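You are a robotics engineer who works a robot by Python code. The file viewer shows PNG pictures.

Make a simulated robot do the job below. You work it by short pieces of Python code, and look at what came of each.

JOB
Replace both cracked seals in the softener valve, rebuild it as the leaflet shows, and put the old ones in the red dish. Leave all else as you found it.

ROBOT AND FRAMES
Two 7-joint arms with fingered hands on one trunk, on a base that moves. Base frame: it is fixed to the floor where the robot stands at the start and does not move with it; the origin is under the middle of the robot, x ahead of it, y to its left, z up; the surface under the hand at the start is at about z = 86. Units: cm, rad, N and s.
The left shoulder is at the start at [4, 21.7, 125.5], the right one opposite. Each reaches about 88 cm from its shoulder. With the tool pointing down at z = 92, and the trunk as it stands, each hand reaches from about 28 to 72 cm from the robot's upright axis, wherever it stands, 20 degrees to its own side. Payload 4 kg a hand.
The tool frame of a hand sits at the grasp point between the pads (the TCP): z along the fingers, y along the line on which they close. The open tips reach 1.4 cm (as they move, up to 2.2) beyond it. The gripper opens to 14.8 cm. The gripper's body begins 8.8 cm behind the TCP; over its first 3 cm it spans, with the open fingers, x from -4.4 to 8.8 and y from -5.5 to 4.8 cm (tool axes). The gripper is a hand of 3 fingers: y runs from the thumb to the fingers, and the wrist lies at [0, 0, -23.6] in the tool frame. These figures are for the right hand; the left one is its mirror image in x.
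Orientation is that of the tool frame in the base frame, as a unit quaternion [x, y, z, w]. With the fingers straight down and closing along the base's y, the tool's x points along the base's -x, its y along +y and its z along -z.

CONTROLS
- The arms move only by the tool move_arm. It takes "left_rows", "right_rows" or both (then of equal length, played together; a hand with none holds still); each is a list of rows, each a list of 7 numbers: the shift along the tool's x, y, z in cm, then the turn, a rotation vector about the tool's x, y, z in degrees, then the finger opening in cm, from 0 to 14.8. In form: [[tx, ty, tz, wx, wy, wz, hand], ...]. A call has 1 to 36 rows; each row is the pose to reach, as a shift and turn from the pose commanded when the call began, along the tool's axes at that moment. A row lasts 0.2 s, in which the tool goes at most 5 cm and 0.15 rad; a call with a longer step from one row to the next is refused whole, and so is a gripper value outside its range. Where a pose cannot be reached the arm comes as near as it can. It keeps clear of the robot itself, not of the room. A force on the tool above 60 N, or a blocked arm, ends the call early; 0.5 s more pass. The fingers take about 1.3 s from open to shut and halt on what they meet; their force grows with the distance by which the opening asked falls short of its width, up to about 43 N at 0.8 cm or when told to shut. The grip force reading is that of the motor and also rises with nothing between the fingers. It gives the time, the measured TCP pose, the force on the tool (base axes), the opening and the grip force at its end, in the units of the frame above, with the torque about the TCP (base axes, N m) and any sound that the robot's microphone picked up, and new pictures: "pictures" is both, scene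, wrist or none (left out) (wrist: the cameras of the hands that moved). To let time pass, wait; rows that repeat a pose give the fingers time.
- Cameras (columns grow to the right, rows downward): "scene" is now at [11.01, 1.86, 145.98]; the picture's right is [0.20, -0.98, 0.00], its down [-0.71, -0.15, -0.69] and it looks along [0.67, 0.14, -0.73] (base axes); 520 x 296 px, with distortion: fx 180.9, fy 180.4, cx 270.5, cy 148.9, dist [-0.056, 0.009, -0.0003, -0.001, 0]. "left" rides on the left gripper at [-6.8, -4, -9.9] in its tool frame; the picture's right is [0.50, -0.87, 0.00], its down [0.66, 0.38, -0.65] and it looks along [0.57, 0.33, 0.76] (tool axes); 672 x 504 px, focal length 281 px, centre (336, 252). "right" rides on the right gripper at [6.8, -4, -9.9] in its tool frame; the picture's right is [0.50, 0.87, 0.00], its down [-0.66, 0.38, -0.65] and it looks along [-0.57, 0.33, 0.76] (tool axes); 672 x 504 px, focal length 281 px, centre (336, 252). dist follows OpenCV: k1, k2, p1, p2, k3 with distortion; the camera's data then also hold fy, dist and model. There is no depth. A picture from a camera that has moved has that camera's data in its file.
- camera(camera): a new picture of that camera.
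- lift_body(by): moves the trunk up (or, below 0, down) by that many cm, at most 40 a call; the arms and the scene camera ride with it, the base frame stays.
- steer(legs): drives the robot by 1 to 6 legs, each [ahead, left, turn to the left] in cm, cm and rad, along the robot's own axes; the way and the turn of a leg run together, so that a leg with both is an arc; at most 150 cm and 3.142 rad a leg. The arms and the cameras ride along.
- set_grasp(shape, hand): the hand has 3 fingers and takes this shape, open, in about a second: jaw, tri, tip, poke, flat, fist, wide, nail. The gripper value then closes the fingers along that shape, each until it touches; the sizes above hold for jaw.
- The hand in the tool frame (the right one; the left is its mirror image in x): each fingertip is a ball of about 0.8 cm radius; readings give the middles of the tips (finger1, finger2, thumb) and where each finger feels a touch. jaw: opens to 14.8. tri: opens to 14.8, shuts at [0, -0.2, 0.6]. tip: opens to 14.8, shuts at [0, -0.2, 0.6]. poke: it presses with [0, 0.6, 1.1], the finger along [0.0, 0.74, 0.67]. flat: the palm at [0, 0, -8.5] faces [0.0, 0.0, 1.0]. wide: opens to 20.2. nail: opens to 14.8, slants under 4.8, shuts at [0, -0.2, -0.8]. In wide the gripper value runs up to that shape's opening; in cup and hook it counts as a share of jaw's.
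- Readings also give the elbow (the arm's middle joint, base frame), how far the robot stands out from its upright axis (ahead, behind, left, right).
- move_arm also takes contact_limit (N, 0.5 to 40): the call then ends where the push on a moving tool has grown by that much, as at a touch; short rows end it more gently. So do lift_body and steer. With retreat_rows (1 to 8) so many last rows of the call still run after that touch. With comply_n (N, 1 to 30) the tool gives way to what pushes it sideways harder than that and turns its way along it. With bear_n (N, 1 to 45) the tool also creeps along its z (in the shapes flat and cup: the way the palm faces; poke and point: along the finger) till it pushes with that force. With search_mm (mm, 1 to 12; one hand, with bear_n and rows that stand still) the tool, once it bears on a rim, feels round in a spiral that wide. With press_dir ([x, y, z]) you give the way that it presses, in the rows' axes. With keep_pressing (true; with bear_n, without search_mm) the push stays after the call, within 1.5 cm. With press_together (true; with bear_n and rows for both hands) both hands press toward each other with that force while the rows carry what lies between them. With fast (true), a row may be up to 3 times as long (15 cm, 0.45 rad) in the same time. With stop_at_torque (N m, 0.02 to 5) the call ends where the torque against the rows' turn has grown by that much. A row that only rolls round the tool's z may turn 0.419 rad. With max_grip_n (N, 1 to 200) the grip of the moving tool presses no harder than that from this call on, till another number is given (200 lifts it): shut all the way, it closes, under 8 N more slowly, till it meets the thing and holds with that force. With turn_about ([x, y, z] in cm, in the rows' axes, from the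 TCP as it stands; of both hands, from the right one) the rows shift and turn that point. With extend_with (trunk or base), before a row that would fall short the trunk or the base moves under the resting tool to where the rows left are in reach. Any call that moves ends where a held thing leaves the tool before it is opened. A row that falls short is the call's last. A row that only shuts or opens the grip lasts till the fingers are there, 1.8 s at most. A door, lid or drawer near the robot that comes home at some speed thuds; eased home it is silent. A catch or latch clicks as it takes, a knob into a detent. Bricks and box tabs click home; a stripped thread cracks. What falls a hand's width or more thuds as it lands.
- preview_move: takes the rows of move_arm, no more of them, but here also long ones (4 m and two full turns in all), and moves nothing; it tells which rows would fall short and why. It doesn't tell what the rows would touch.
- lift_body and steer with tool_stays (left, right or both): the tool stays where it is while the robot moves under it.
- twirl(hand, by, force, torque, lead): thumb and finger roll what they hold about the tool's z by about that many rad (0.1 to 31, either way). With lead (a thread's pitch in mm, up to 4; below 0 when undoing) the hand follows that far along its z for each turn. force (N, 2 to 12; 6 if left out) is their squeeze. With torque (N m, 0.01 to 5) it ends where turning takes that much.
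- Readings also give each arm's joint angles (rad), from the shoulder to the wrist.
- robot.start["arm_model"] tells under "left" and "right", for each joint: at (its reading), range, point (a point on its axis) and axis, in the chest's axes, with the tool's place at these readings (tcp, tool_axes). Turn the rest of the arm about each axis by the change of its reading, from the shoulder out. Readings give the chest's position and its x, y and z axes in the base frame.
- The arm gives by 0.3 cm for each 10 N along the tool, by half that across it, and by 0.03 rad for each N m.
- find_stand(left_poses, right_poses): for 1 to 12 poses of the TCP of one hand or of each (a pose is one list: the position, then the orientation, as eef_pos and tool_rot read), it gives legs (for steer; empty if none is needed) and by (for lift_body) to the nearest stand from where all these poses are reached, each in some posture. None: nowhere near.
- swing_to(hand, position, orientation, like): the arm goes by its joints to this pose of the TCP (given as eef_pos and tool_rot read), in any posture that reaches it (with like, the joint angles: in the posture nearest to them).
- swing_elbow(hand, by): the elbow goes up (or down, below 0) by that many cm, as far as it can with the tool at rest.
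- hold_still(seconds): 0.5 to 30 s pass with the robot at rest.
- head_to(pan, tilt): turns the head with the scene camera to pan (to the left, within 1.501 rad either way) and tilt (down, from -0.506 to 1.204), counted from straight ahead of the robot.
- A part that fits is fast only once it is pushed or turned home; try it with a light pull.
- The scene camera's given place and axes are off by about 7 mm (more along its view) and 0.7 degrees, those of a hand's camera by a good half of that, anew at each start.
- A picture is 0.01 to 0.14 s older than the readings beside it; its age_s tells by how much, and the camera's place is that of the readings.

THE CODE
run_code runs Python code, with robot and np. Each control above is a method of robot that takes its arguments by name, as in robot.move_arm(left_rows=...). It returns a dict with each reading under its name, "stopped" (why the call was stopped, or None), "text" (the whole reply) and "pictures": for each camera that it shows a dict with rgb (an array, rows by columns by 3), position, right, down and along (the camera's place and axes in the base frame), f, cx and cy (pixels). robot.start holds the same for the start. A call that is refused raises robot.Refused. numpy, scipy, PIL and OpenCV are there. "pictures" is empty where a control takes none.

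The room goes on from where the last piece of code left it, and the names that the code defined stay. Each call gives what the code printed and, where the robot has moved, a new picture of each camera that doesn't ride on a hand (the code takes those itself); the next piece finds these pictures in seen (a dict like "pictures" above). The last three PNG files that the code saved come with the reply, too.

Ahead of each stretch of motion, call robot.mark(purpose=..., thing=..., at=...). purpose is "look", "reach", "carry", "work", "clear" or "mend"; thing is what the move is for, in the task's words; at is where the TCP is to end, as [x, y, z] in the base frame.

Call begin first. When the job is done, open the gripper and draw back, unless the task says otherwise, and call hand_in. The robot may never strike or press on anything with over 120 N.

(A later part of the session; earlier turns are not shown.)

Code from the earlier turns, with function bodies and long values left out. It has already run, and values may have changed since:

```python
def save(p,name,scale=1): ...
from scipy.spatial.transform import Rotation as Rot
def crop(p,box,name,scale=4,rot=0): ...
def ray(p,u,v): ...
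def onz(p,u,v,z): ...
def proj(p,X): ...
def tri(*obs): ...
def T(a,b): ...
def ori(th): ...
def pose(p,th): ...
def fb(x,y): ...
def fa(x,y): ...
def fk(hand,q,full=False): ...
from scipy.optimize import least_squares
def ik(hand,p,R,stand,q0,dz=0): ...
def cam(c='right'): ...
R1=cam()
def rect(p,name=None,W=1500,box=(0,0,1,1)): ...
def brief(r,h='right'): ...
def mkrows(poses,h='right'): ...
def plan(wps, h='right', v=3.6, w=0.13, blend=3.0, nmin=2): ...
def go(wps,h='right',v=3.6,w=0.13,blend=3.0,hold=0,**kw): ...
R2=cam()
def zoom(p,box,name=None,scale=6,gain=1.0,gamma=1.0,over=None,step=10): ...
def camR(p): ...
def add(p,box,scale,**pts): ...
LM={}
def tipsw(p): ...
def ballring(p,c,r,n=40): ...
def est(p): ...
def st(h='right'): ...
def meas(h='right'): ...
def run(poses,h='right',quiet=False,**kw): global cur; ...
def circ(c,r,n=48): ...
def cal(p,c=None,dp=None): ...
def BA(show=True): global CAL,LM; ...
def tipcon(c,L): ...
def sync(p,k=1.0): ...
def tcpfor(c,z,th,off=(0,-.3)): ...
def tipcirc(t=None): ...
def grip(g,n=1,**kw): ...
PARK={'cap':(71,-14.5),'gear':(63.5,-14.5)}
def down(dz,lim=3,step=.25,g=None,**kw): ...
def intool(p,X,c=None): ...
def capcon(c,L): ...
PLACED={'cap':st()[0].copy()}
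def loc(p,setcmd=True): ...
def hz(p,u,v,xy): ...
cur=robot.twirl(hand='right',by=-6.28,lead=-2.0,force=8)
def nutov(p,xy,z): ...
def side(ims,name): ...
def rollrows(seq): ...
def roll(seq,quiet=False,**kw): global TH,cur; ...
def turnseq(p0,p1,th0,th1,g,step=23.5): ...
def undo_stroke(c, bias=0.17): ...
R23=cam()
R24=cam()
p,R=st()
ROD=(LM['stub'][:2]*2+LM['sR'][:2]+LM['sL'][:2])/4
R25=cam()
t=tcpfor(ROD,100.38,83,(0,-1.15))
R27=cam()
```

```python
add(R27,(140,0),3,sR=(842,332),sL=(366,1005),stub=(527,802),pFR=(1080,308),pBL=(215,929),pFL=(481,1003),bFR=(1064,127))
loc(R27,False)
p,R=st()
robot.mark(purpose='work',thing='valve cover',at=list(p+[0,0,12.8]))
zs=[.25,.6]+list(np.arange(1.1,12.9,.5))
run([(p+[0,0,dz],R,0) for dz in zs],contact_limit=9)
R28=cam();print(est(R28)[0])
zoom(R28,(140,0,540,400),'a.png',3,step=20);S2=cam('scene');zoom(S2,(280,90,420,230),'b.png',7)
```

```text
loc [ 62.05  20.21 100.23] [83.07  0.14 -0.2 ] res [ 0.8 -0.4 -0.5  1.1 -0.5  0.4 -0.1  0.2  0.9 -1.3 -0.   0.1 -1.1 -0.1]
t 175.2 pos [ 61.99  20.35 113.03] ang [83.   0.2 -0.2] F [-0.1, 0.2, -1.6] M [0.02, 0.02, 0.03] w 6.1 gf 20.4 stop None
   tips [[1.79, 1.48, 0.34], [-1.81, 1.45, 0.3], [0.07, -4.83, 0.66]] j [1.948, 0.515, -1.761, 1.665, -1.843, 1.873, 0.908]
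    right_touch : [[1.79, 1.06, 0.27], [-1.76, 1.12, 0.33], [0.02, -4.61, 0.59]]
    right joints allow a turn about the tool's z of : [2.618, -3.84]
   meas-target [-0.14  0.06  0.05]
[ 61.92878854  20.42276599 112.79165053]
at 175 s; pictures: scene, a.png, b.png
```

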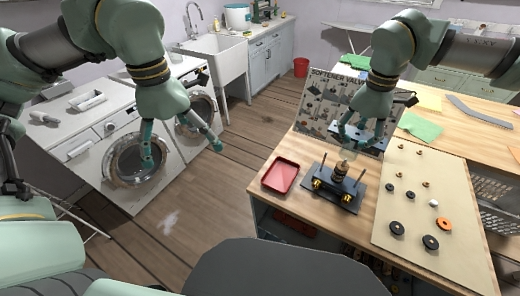

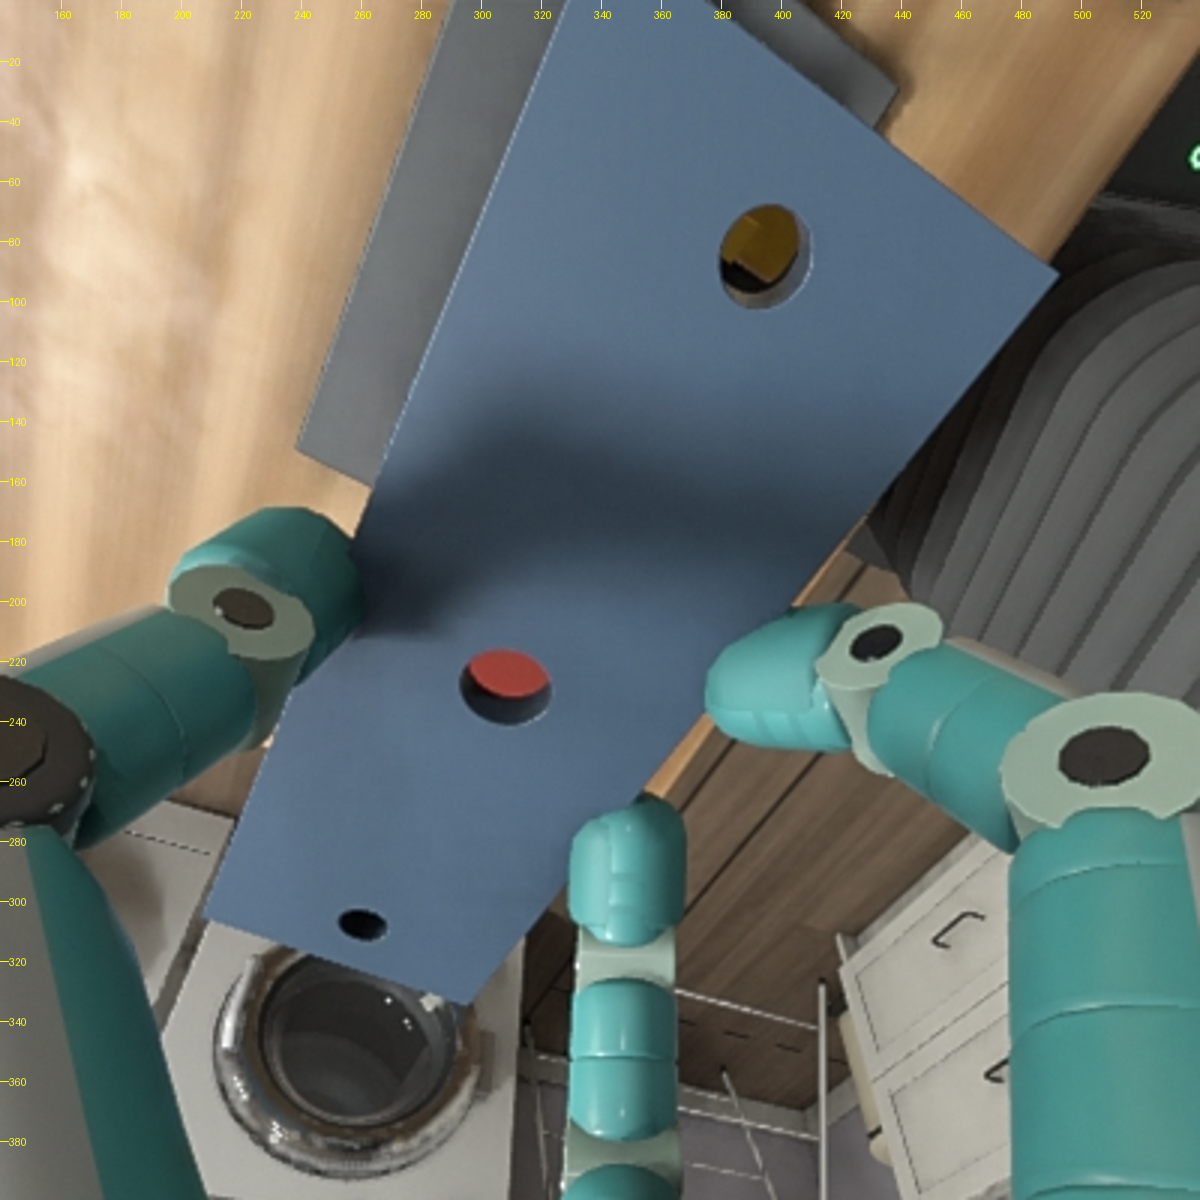

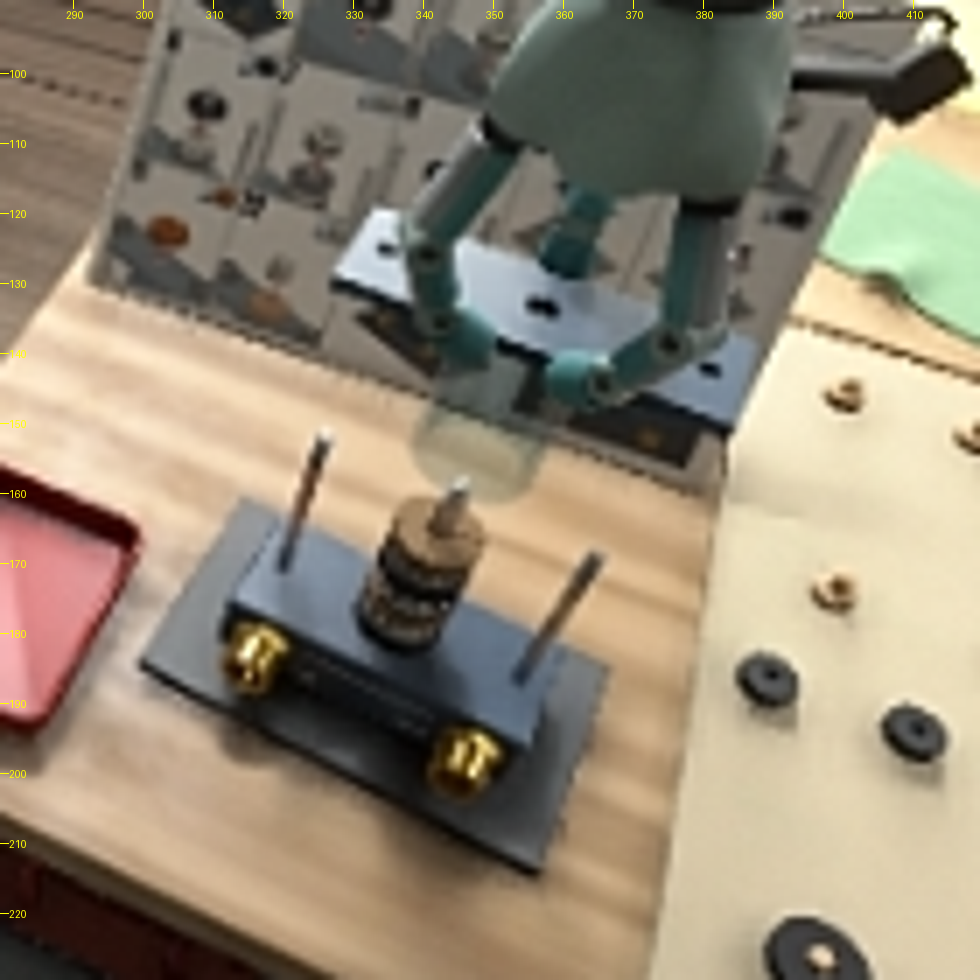

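```python
ZP=100.12
PC=(LM['pFR']+LM['pBR']+LM['pFL']+LM['pBL'])/4;PC[2]=ZP;print(PC)
ax=np.r_[(LM['sL']-LM['sR'])[:2],0];ax/=np.linalg.norm(ax);ay=np.cross([0,0,1],ax)
def toplate(X): d=np.array(X)-PC;return np.array([d@ax,d@ay,0])
print({k:toplate(LM[k]).round(2) for k in('pFR','pBR','pFL','pBL','sR','sL','stub')})
PM=dict(pFR=(-7.77,2.78,0),pBR=(-7.77,-2.78,0),pFL=(7.77,2.78,0),pBL=(7.77,-2.78,0),hR=(-6.365,0,0),hL=(6.365,0,0),hC=(0,0,0))
def platepose(p,box,scale,**pts):
    q=cal(p);tc,Rt=q['T']
    Rg=Rt*Rot.from_matrix(np.array([[-1,0,0],[0,1,0],[0,0,-1.]]))
    def f(x):
        Rp=Rot.from_rotvec(x[3:])*Rg
        return np.ravel([proj(q,x[:3]+Rp.apply(PM[k]))-[box[0]+X/scale-.5,box[1]+Y/scale-.5] for k,(X,Y) in pts.items()])
    s=least_squares(f,np.r_[tc,0,0,0]);Rp=Rot.from_rotvec(s.x[3:])*Rg
    print('plate at',s.x[:3].round(2),'ang',Rp.as_euler('ZYX',degrees=True).round(2),'in tool',Rt.inv().apply(s.x[:3]-tc).round(2),'res',s.fun.round(1))
    print('  sleeve foot',(s.x[:3]+Rp.apply([0,0,-8.85])).round(2))
    return s.x[:3],Rp
platepose(R27,(140,0),3,pFR=(1080,308),pBL=(215,929),pFL=(481,1003))
pp,Rp=platepose(R28,(140,0),3,pFR=(1059,274),pBL=(203,916),pFL=(469,1004),hR=(766,257),hC=(505,687),hL=(362,924))
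```

```text
[ 63.27226766  20.20893799 100.12      ]
{'pFR': array([-7.74,  2.77,  0.  ]), 'pBR': array([-7.79, -2.76,  0.  ]), 'pFL': array([7.74, 2.77, 0.  ]), 'pBL': array([ 7.79, -2.78,  0.  ]), 'sR': array([-6.41,  0.01,  0.  ]), 'sL': array([6.31, 0.01, 0.  ]), 'stub': array([-0.07, -0.02,  0.  ])}
plate at [62.97 20.04 99.78] ang [80.65 -3.95 -3.13] in tool [ 0.06 -0.94  0.45] res [-0.  0. -0. -0. -0. -0.]
  sleeve foot [63.55 20.57 90.96]
plate at [ 63.59  20.32 112.71] ang [ 8.379e+01 -3.000e-02  2.460e+00] in tool [-0.1  -1.67  0.07] res [ 0.1 -0.4 -0.4 -0.1 -0.6  0.1 -0.3  0.4  0.5  0.1  0.7 -0.1]
  sleeve foot [ 63.22  20.36 103.87]
at 175 s; pictures: none, as the robot has not moved
```

```python
sync(R28,.5)
PARK['cover']=(77,16.5)
t=tcpfor(PARK['cover'],95.3,83,(0,-1.4))
robot.mark(purpose='carry',thing='valve cover',at=list(t))
go([(t+[0,0,17.5],83,0),(t+[0,0,1.2],83,0)],blend=6,v=2.8)
R29=cam();print(sync(R29,.7))
down(2.0,3)
R30=cam();print(est(R30)[0])
zoom(R30,(140,0,540,400),'a.png',3,step=20)
```

```text
t 178.1 pos [75.49 16.65 96.48] ang [82.9 -0.1 -0.1] F [-0.4, 0.2, -1.3] M [0.0, 0.0, 0.0] w 6.1 gf 20.1 stop None
   tips [[1.79, 1.48, 0.34], [-1.81, 1.45, 0.3], [0.07, -4.83, 0.66]] j [1.621, 0.433, -1.859, 1.093, -1.89, 1.616, 0.545]
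    right_touch : [[1.71, 1.01, 0.25], [-1.78, 1.13, 0.26], [0.04, -4.48, 0.6]]
    right joints allow a turn about the tool's z of : [2.618, -3.491]
   meas-target [-0.12 -0.02 -0.02]
[75.5172473  16.64651106 96.512737  ]
t 180.3 pos [75.53 16.7  95.23] ang [83.  -0.2 -0. ] F [-0.9, 0.7, 0.7] M [-0.01, 0.02, 0.02] w 6.1 gf 20.8 stop stopped in row 8 (right hand): the force on the tool changed by as much as was asked; the commanded pose now lies on the row's line, as far along as the tool got
   tips [[1.79, 1.48, 0.34], [-1.81, 1.45, 0.3], [0.07, -4.83, 0.66]] j [1.595, 0.431, -1.857, 1.086, -1.895, 1.592, 0.555]
    right_touch : [[1.84, 1.0, 0.31], [-1.79, 1.04, 0.33], [0.03, -4.48, 0.58]]
    right joints allow a turn about the tool's z of : [2.793, -3.491]
    stopped in row 8 (right hand) : the force on the tool changed by as much as was asked; the commanded pose now lies on the row's line, as far along as the tool got
   meas-target [-0.02  0.05  0.72]
[75.75100056 16.636382   95.10267049]
at 180 s; pictures: scene, a.png
```

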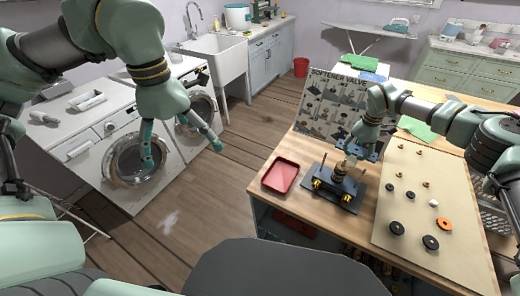

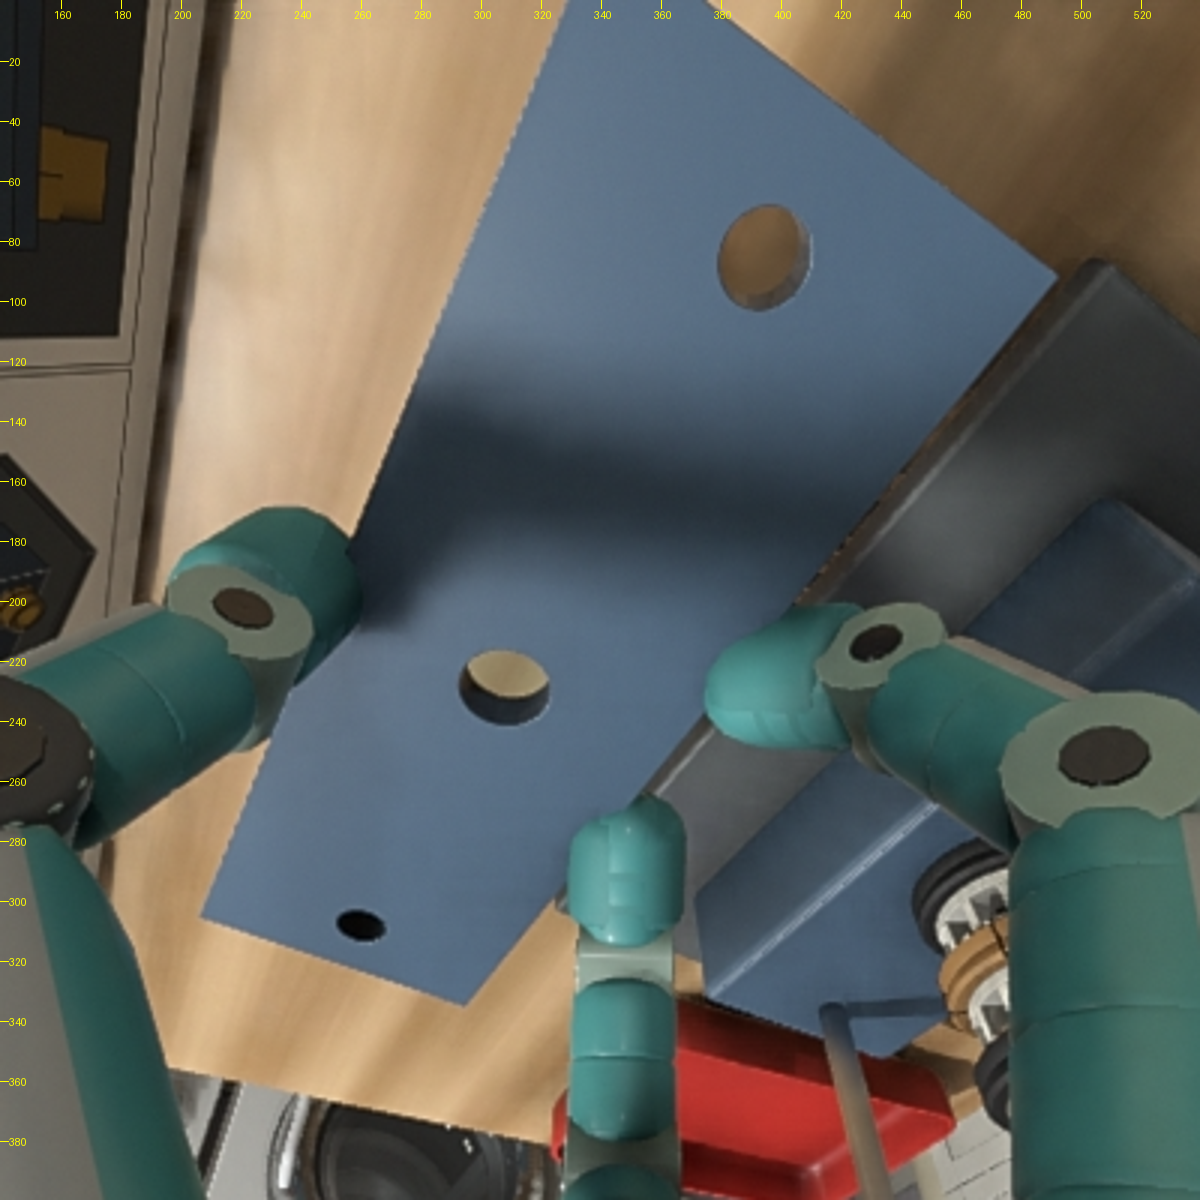

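```python
sync(R30,.5);PLACED['cover']=st()[0].copy()
p,R=st()
robot.mark(purpose='clear',thing='valve cover',at=list(p+[0,0,6]))
run([(p,R,6.4),(p,R,9.2)],quiet=True)
R31=cam()
t=tcpfor(ROD,103.6,83,(0,-.1))
robot.mark(purpose='reach',thing='top cracked seal',at=list(tcpfor(ROD,99.5,83,(0,-.1))))
go([(p+[0,0,10.5],83,9.0),(t+[0,0,2.8],83,6.2),(t,83,6.0)],blend=4,v=3.4,hold=1)
R32=cam();print(sync(R32))
zoom(R31,(140,0,540,400),'b.png',2.5,step=20)
zoom(R32,(140,0,540,400),'a.png',3,step=20,over=[proj(cal(R32),np.array([LM[k] for k in('sR','sL','stub','bFR','kBR')])),proj(cal(R32),circ(np.r_[ROD,99.3],2.2))])
```

```text
t 184.2 pos [ 63.3   20.22 103.46] ang [82.9 -0.1 -0.1] F [-1.1, 0.1, 0.2] M [0.03, -0.04, 0.0] w 6.0 gf 0.1 stop None
   tips [[3.36, 1.84, 0.66], [-3.25, 1.89, 0.67], [0.06, -3.83, 0.58]] j [1.77, 0.527, -1.803, 1.686, -1.939, 1.707, 0.998]
    right joints allow a turn about the tool's z of : [2.443, -4.014]
   meas-target [ 0.13  0.06 -0.14]
[ 63.35389902  20.10983532 103.4308366 ]
at 184 s; pictures: scene, b.png, a.png
```

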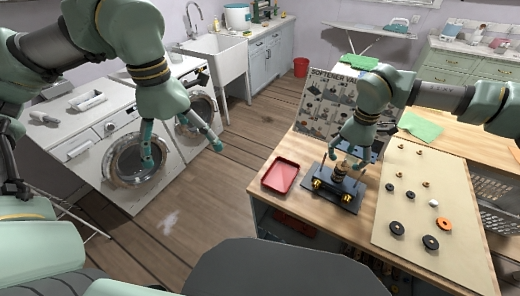

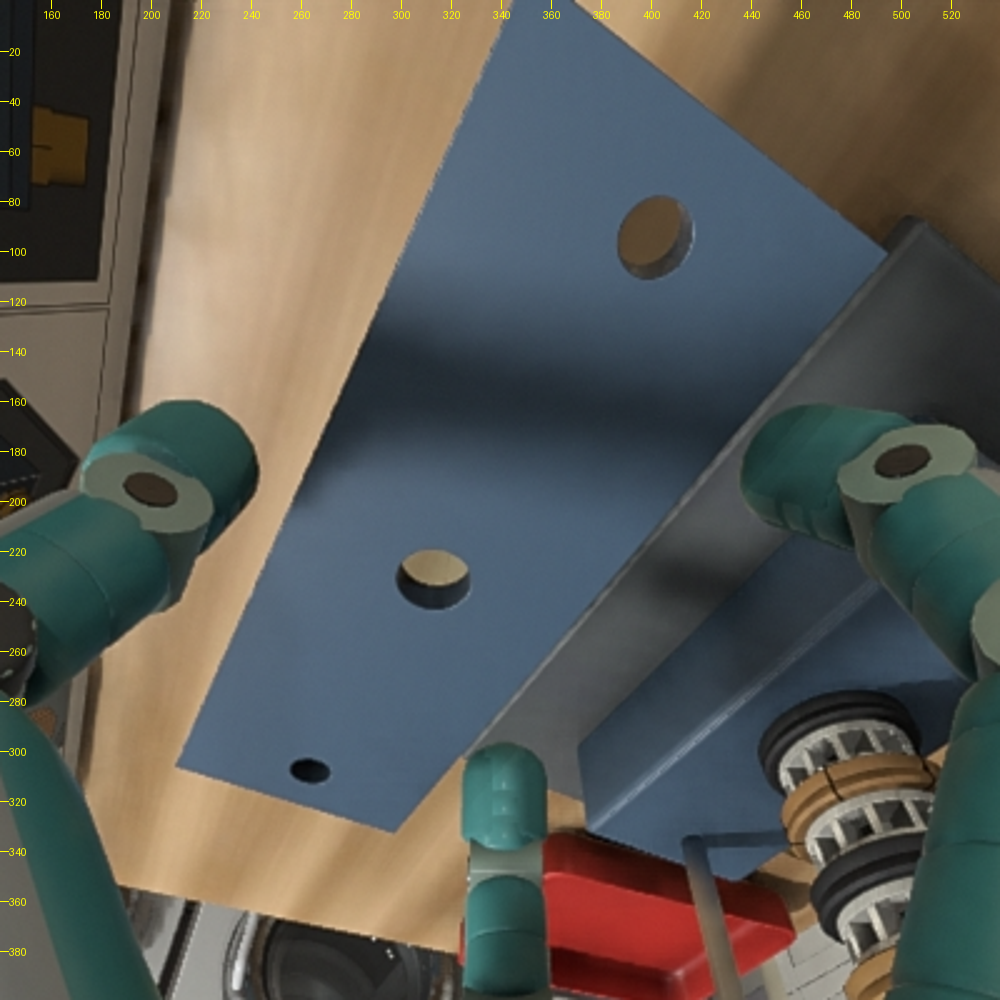

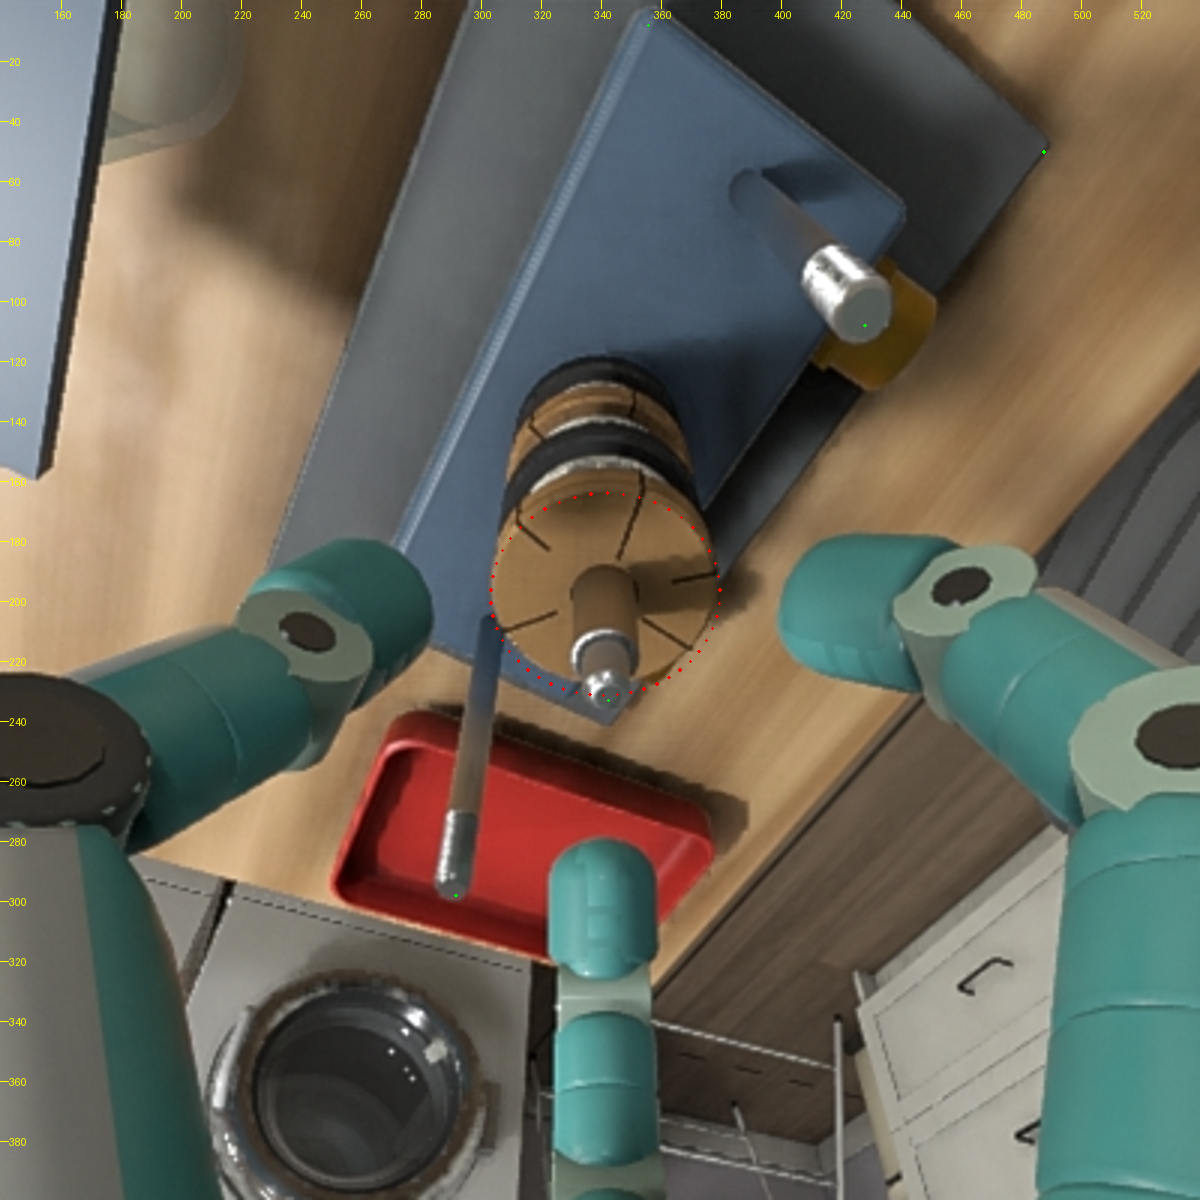

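```python
add(R32,(140,0),3,sR=(863,315),sL=(453,890),stub=(606,695),bFR=(1049,145),bFL=(610,726))
loc(R32)
def arc(p,z,r,span=100,n=25,xy=None):
    xy=ROD if xy is None else xy
    q=cal(p);a0=np.arctan2(q['position'][1]-xy[1],q['position'][0]-xy[0]);t=a0+np.radians(np.linspace(-span,span,n))
    return proj(q,np.stack([xy[0]+r*np.cos(t),xy[1]+r*np.sin(t),z+0*t],1))
zs=[91.3,92.1,93.7,94.5,96.1,96.9,98.5,99.3]
zoom(R31,(430,260,530,420),'a.png',7,over=[arc(R31,z,2.2) for z in zs],gamma=.8)
zoom(R32,(290,105,395,250),'b.png',7,over=[arc(R32,z,2.2,180,40) if z>99 else arc(R32,z,2.2,70) for z in zs],gamma=.8)
```

```text
loc [ 63.32  20.1  103.41] [ 8.297e+01 -1.200e-01 -7.000e-02] res [ 0.4 -0.1  0.1  0.3  0.1 -0.4 -1.  -0.1  0.3  0.7]
at 184 s; pictures: a.png, b.png
```

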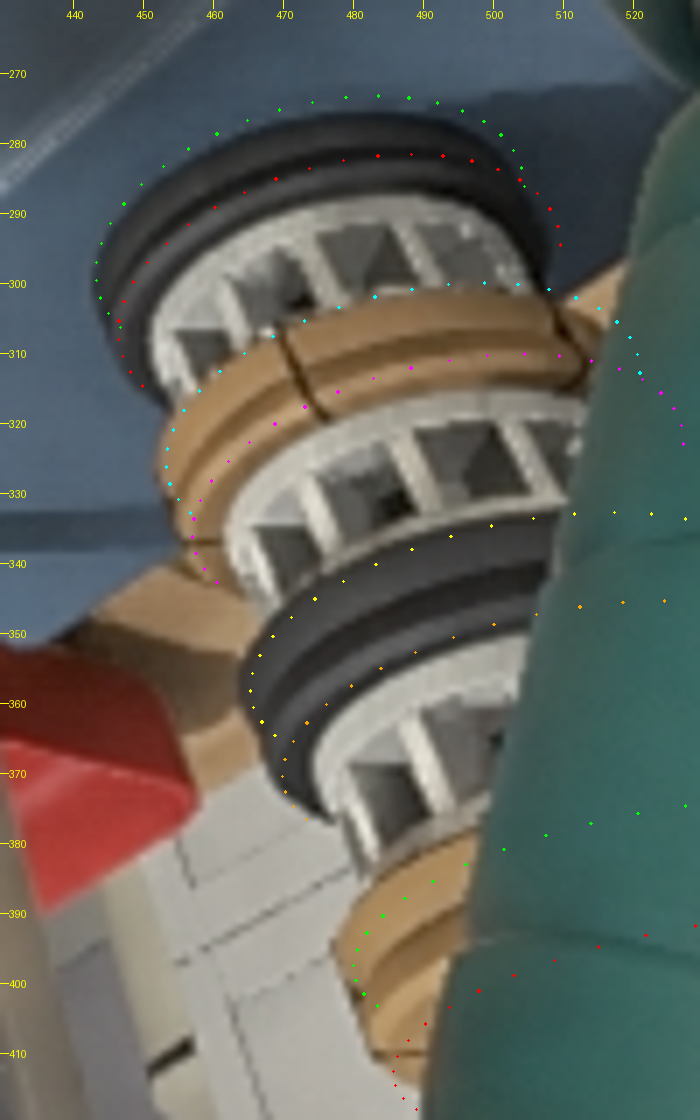

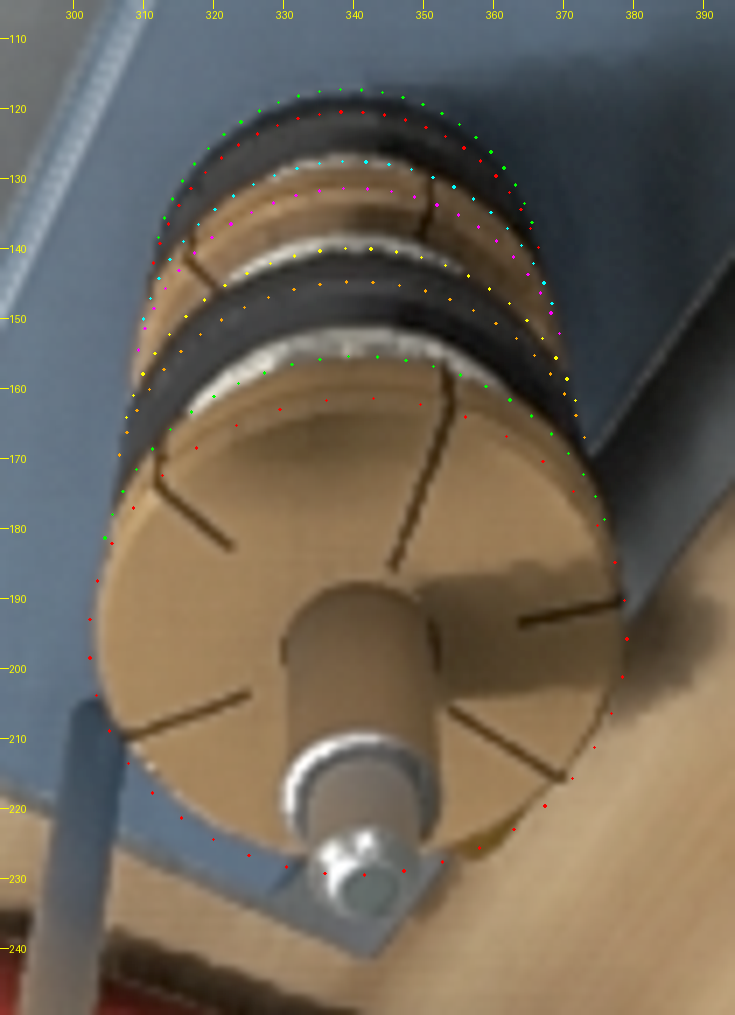

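```python
def pick(xy,z,th,op,force,lift,thing,off=(0,-.1),lim=8):
    t=tcpfor(xy,z,th,off)
    go([(t,th,op)],v=2.2,quiet=True)
    grip(0,max_grip_n=force);print('circ',tipcirc())
    pa=cam()
    p,R=st()
    robot.mark(purpose='work',thing=thing,at=list(p+[0,0,lift]))
    zs=[.25,.6]+list(np.linspace(1.1,lift,int(np.ceil((lift-1.1)/.5))+1))
    run([(p+[0,0,dz],R,0) for dz in zs],contact_limit=lim);print('circ',tipcirc())
    pb=cam()
    return pa,pb
pa,pb=pick(ROD,99.3,83,5.6,10,5.2,'top cracked seal')
side([zoom(p,(260,150,430,320),None,4.5,gamma=.8) for p in (pa,pb)],'a.png')
zoom(R23,(365,345,445,400),'b.png',10,gamma=.6).rotate(180).save('b.png')
```

```text
t 187.0 pos [63.14 20.16 99.31] ang [82.9 -0.2 -0. ] F [1.7, 0.4, -0.2] M [0.0, -0.01, 0.02] w 3.64 gf 8.8 stop None
   tips [[2.46, 1.4, 0.6], [-2.31, 1.24, 0.6], [0.0, -2.57, 0.52]] j [1.693, 0.525, -1.817, 1.689, -1.986, 1.644, 1.042]
    left_mean force : [-0.05, -0.08, -0.29]
    right_mean force : [0.79, 0.04, 0.15]
    right_touch : [[1.97, 1.24, 0.58], [-1.74, 1.15, 0.64], [-0.04, -2.1, 0.64]]
    right joints allow a turn about the tool's z of : [2.443, -4.014]
   meas-target [-0.03 -0.    0.01]
circ (array([0.116, 0.105, 0.573]), 2.678)
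t 189.8 pos [ 62.88  20.13 104.71] ang [83.  -0.2 -0. ] F [0.1, 0.4, -0.2] M [0.01, -0.01, -0.01] w 3.73 gf 9.7 stop None
   tips [[2.49, 1.29, 0.63], [-2.23, 1.28, 0.49], [0.0, -2.57, 0.52]] j [1.791, 0.531, -1.794, 1.693, -1.93, 1.728, 0.991]
    right_touch : [[2.04, 1.26, 0.56], [-1.73, 1.15, 0.5], [0.07, -2.05, 0.6]]
    right joints allow a turn about the tool's z of : [2.443, -4.014]
   meas-target [-0.29 -0.03  0.21]
circ (array([0.133, 0.078, 0.547]), 2.651)
at 190 s; pictures: scene, a.png, b.png
```

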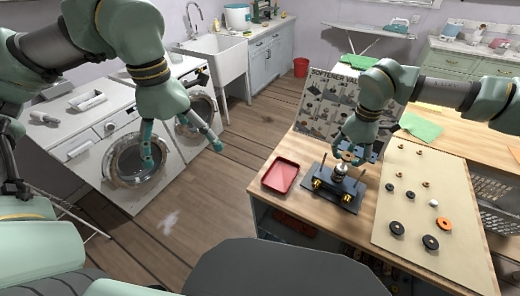

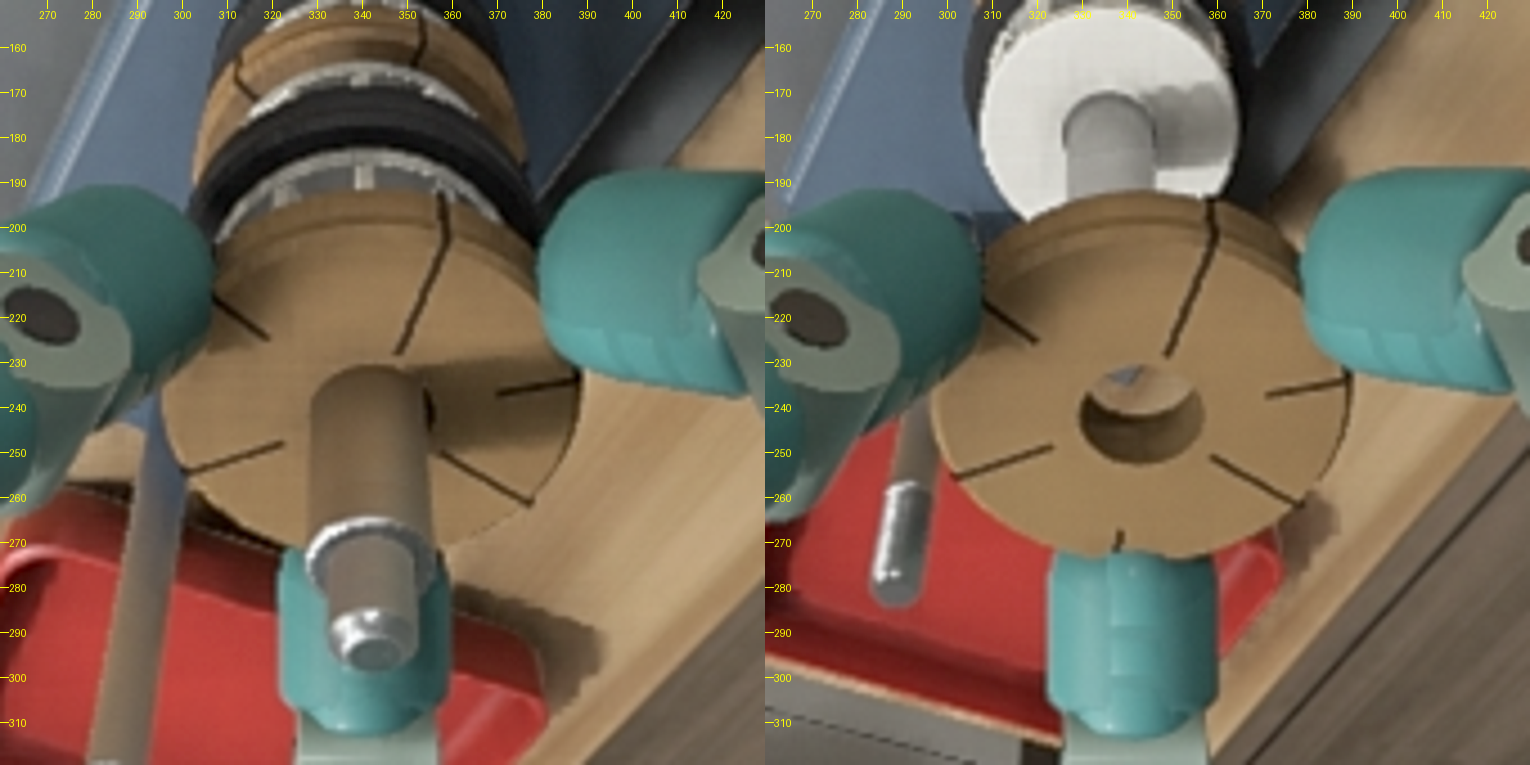

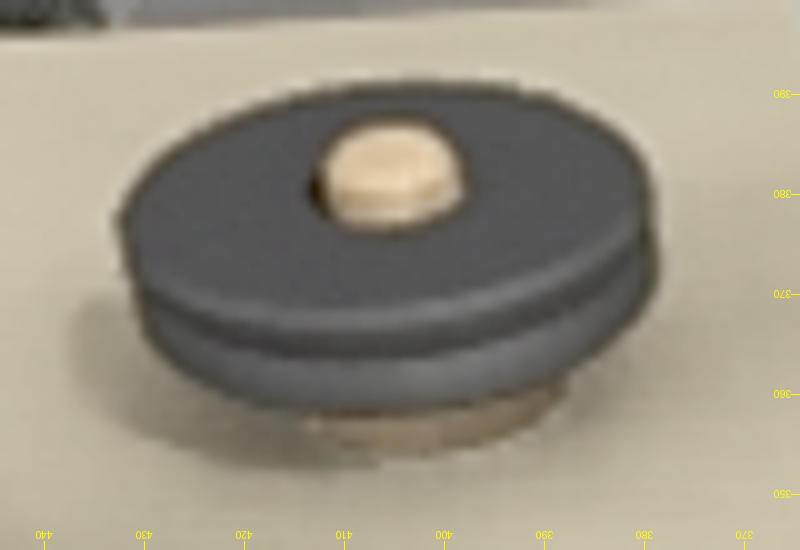

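```python
def rrect(c,a,b,ang,z,n=14):
    pts=[]
    for s in np.linspace(-1,1,n): pts+=[(s*a,b),(s*a,-b),(a,s*b),(-a,s*b)]
    pts=np.array(pts)@Rot.from_euler('z',ang,degrees=True).as_matrix()[:2,:2].T+c
    return np.c_[pts,np.full(len(pts),z)]
for p,pts in ((R2,[(789,62),(901,124),(754,299),(653,252)]),(R1,[(622,207),(672,274),(577,342),(524,290)])):
    print([onz(cal(p),u/1.5,v/1.5,88.4)[:2].round(1).tolist() for u,v in pts])
DC=np.array([59.0,40.2])
zoom(R2,(420,30,620,210),'a.png',5,over=[proj(cal(R2),rrect(DC,8,5,-2,88.4)),proj(cal(R2),rrect(DC,7.3,4.3,-2,86.6))])
zoom(R32,(235,225,395,335),'b.png',6,over=[proj(cal(R32),rrect(DC,8,5,-2,88.4)),proj(cal(R32),rrect(DC,7.3,4.3,-2,86.6))])
```

```text
[[51.1, 35.5], [51.5, 45.2], [65.7, 44.9], [64.7, 34.0]]
[[51.2, 34.9], [51.5, 45.3], [65.3, 45.2], [65.0, 34.8]]
at 190 s; pictures: a.png, b.png
```

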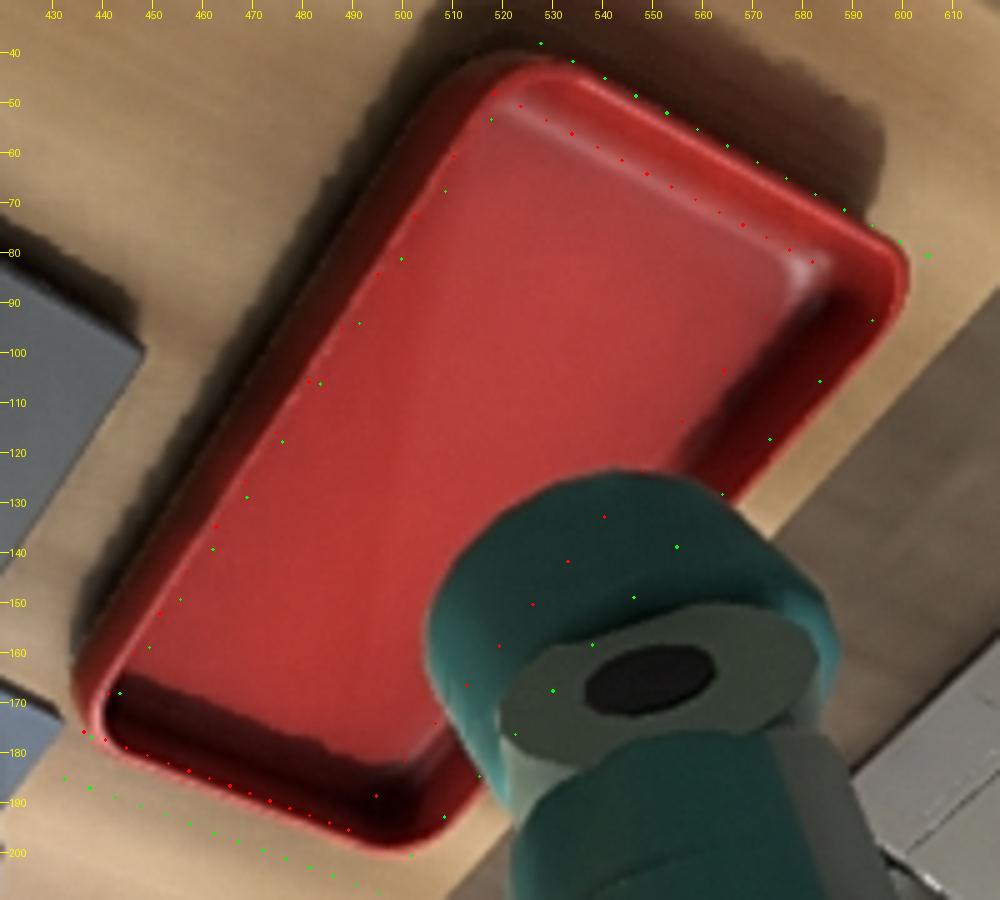

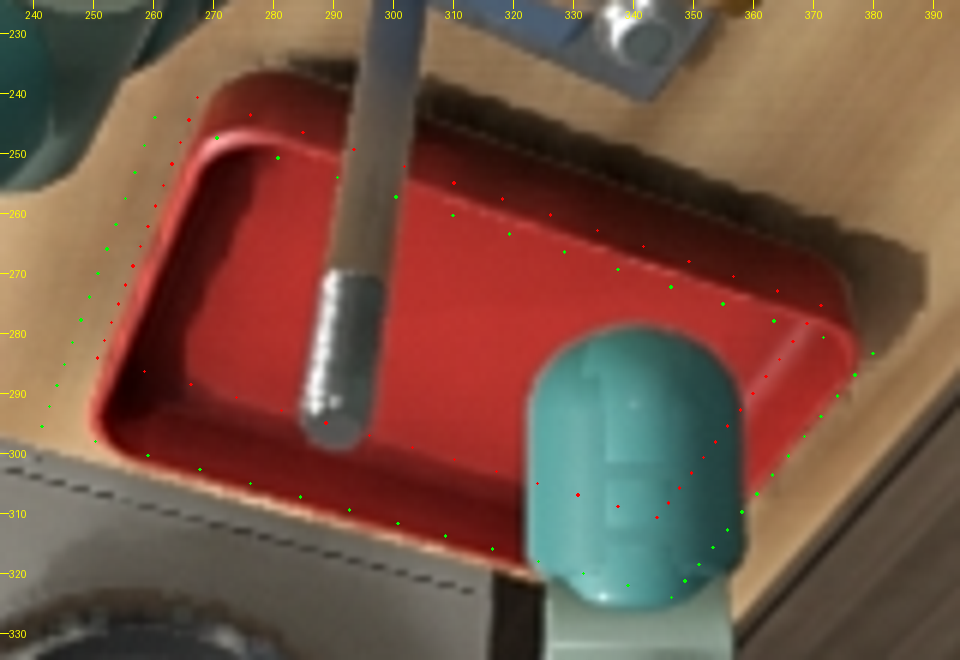

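```python
sync(pb,.6)
t=tcpfor((54.9,40),88.4,83,(.13,.08))
robot.mark(purpose='carry',thing='top cracked seal',at=list(t))
go([((60,29,105.5),83,0),(t+[0,0,9],83,0),(t,83,0)],blend=6,v=3.6)
R33=cam();print(sync(R33,.7))
zoom(R33,(140,60,540,400),'a.png',3,step=20)
```

```text
t 192.5 pos [54.95 40.26 88.3 ] ang [82.9 -0.1 -0.1] F [-0.1, 0.3, 0.8] M [0.0, 0.02, 0.05] w 3.72 gf 9.7 stop None
   tips [[2.38, 1.4, 0.62], [-2.33, 1.27, 0.52], [0.0, -2.57, 0.52]] j [1.452, -0.019, -1.831, 1.328, -2.084, 1.538, 1.314]
    right_touch : [[1.9, 1.18, 0.63], [-1.84, 1.22, 0.56], [-0.05, -1.99, 0.54]]
    right joints allow a turn about the tool's z of : [2.094, -4.363]
   meas-target [-0.05  0.14 -0.1 ]
[54.92460954 40.21577233 88.25554143]
at 192 s; pictures: scene, a.png
```

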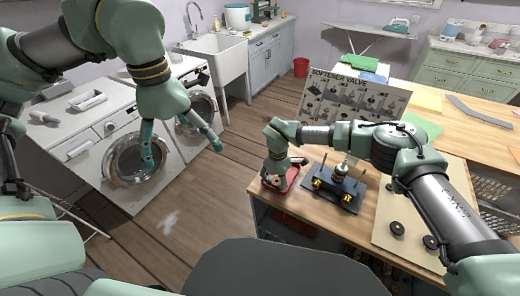

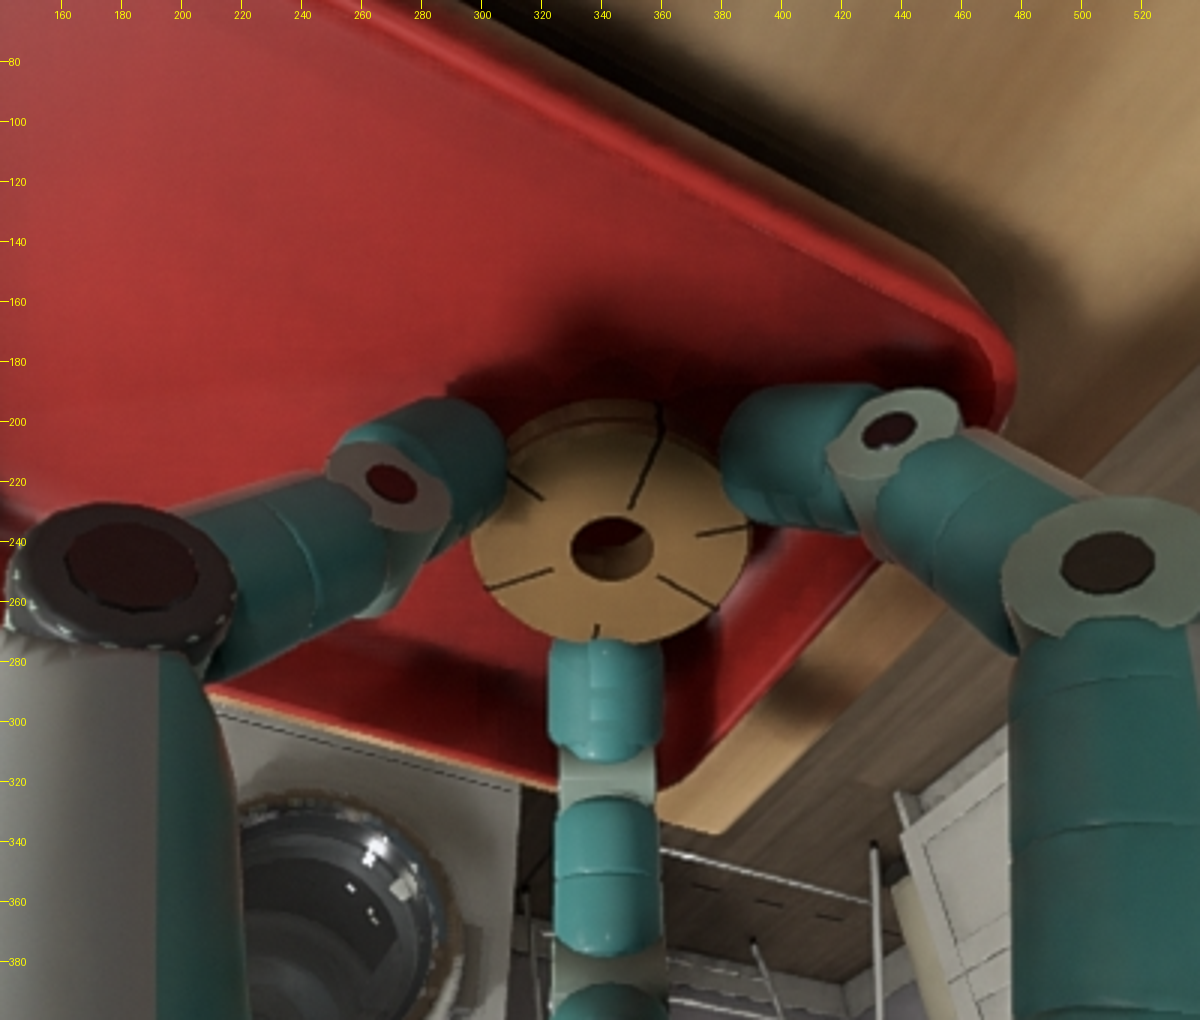

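```python
p,R=st()
robot.mark(purpose='clear',thing='top cracked seal',at=list(p+[0,0,5]))
grip(4.8,quiet=True);print(cur.get('heard'))
def overrod(z=103.4,op=5.4,via=None,off=(0,-.05),th=83,g0=None):
    p,R=st();t=tcpfor(ROD,z,th,off)
    go([(p+[0,0,via[0]],None,g0),(via[1],th,op),(t+[0,0,106-z],th,op),(t,th,op)],blend=5,v=3.8,hold=1)
    q=cam();sync(q);return q
robot.mark(purpose='reach',thing='top spacer',at=list(tcpfor(ROD,98.42,83,(0,-.05))))
R34=overrod(via=(10,(59,30,106)))
zoom(R34,(200,40,520,340),'a.png',3.5,step=20,over=[proj(cal(R34),np.array([LM[k] for k in('sR','sL','stub','bFR','bFL')])),proj(cal(R34),circ(np.r_[ROD,98.35],1.85))])
```

```text
None
t 196.3 pos [ 63.13  20.29 103.47] ang [83.  -0.1 -0.1] F [0.1, 0.7, 0.6] M [-0.03, -0.03, 0.0] w 5.2 gf 0.0 stop None
   tips [[3.0, 1.65, 0.57], [-2.99, 1.71, 0.65], [0.05, -3.42, 0.61]] j [1.775, 0.525, -1.806, 1.686, -1.932, 1.703, 0.998]
    right joints allow a turn about the tool's z of : [2.443, -4.014]
   meas-target [-0.09  0.14  0.07]
at 196 s; pictures: scene, a.png
```

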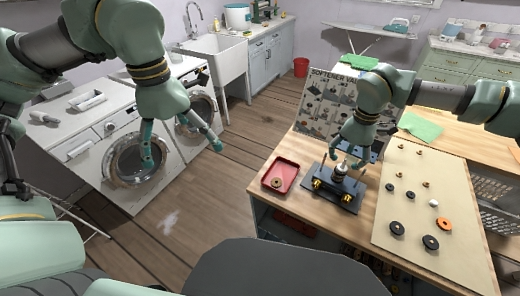

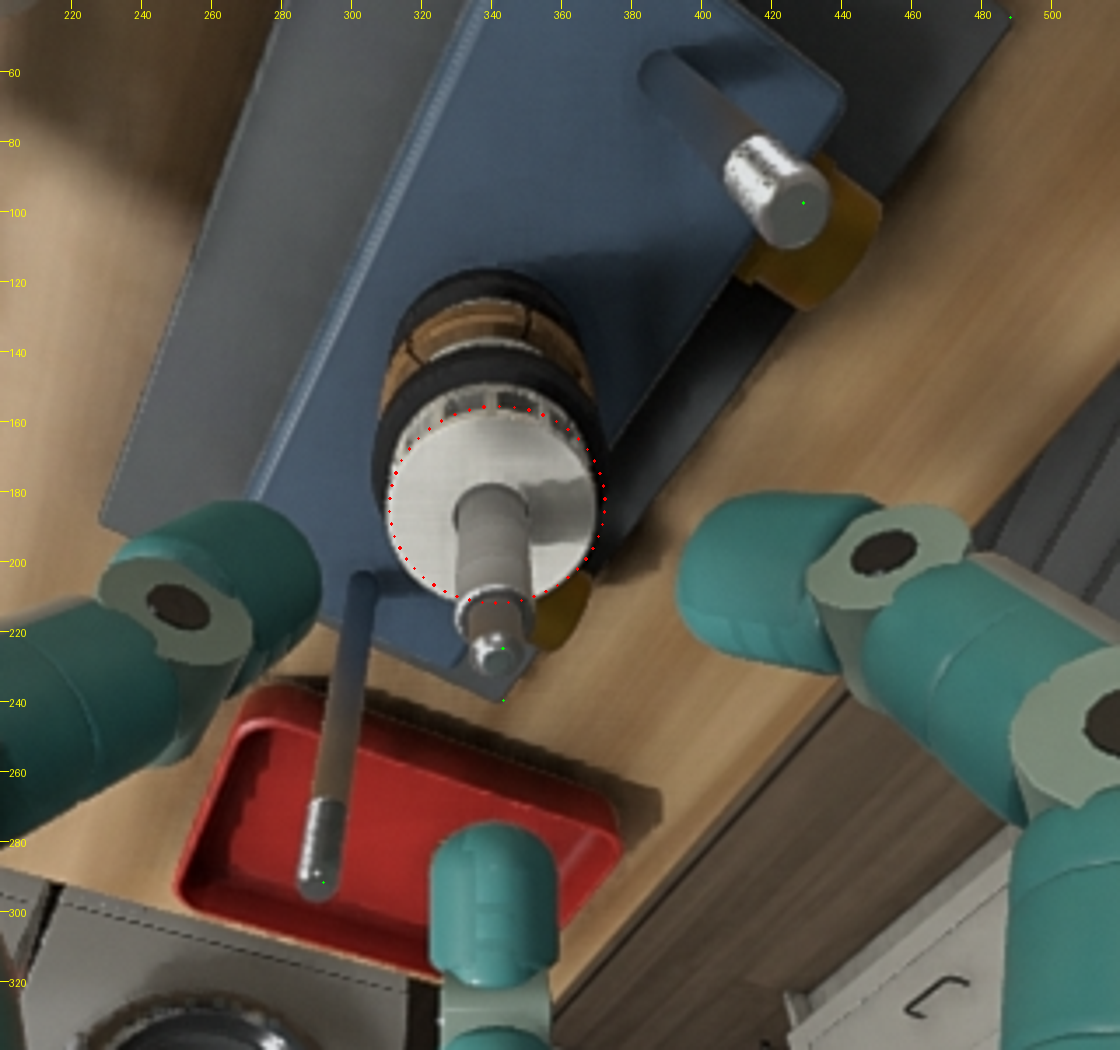

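```python
add(R34,(200,40),3.5,sR=(797,211),sL=(317,886),stub=(496,657),bFR=(1009,25),bFL=(498,701))
loc(R34)
pa,pb=pick(ROD,98.48,83,5.0,10,6.4,'top spacer',off=(0,0))
side([zoom(p,(260,150,430,320),None,4.5,gamma=.8) for p in (pa,pb)],'a.png')
```

```text
loc [ 63.26  20.21 103.57] [ 8.314e+01  0.000e+00 -8.000e-02] res [-0.1  0.2  0.1  0.5  0.  -0.5 -0.4 -0.8  0.6  0.7]
t 199.1 pos [63.35 20.12 98.44] ang [82.9 -0.2 -0. ] F [0.8, -0.1, 0.3] M [0.01, 0.0, 0.02] w 3.09 gf 9.8 stop None
   tips [[2.03, 1.15, 0.54], [-2.0, 1.11, 0.63], [-0.02, -2.09, 0.52]] j [1.681, 0.525, -1.826, 1.684, -1.99, 1.627, 1.045]
    left_mean force : [-0.07, 0.15, -0.09]
    right_mean force : [0.04, -0.08, 0.08]
    right_touch : [[1.45, 0.92, 0.47], [-1.52, 0.9, 0.6], [0.03, -1.57, 0.51]]
    right joints allow a turn about the tool's z of : [2.443, -4.014]
   meas-target [ 0.08 -0.03 -0.04]
circ (array([0.025, 0.15 , 0.563]), 2.241)
t 202.6 pos [ 63.21  20.06 104.73] ang [82.9 -0.2 -0. ] F [-0.6, -0.5, -0.1] M [0.02, -0.02, 0.06] w 3.1 gf 10.1 stop None
   tips [[1.98, 1.23, 0.44], [-2.0, 1.11, 0.63], [-0.02, -2.09, 0.52]] j [1.796, 0.529, -1.799, 1.684, -1.923, 1.724, 0.984]
    right_touch : [[1.55, 0.95, 0.5], [-1.51, 0.98, 0.61], [-0.01, -1.63, 0.54]]
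    right joints allow a turn about the tool's z of : [2.443, -4.014]
   meas-target [-0.06 -0.09 -0.15]
circ (array([0.021, 0.148, 0.53 ]), 2.238)
at 203 s; pictures: scene, a.png
```

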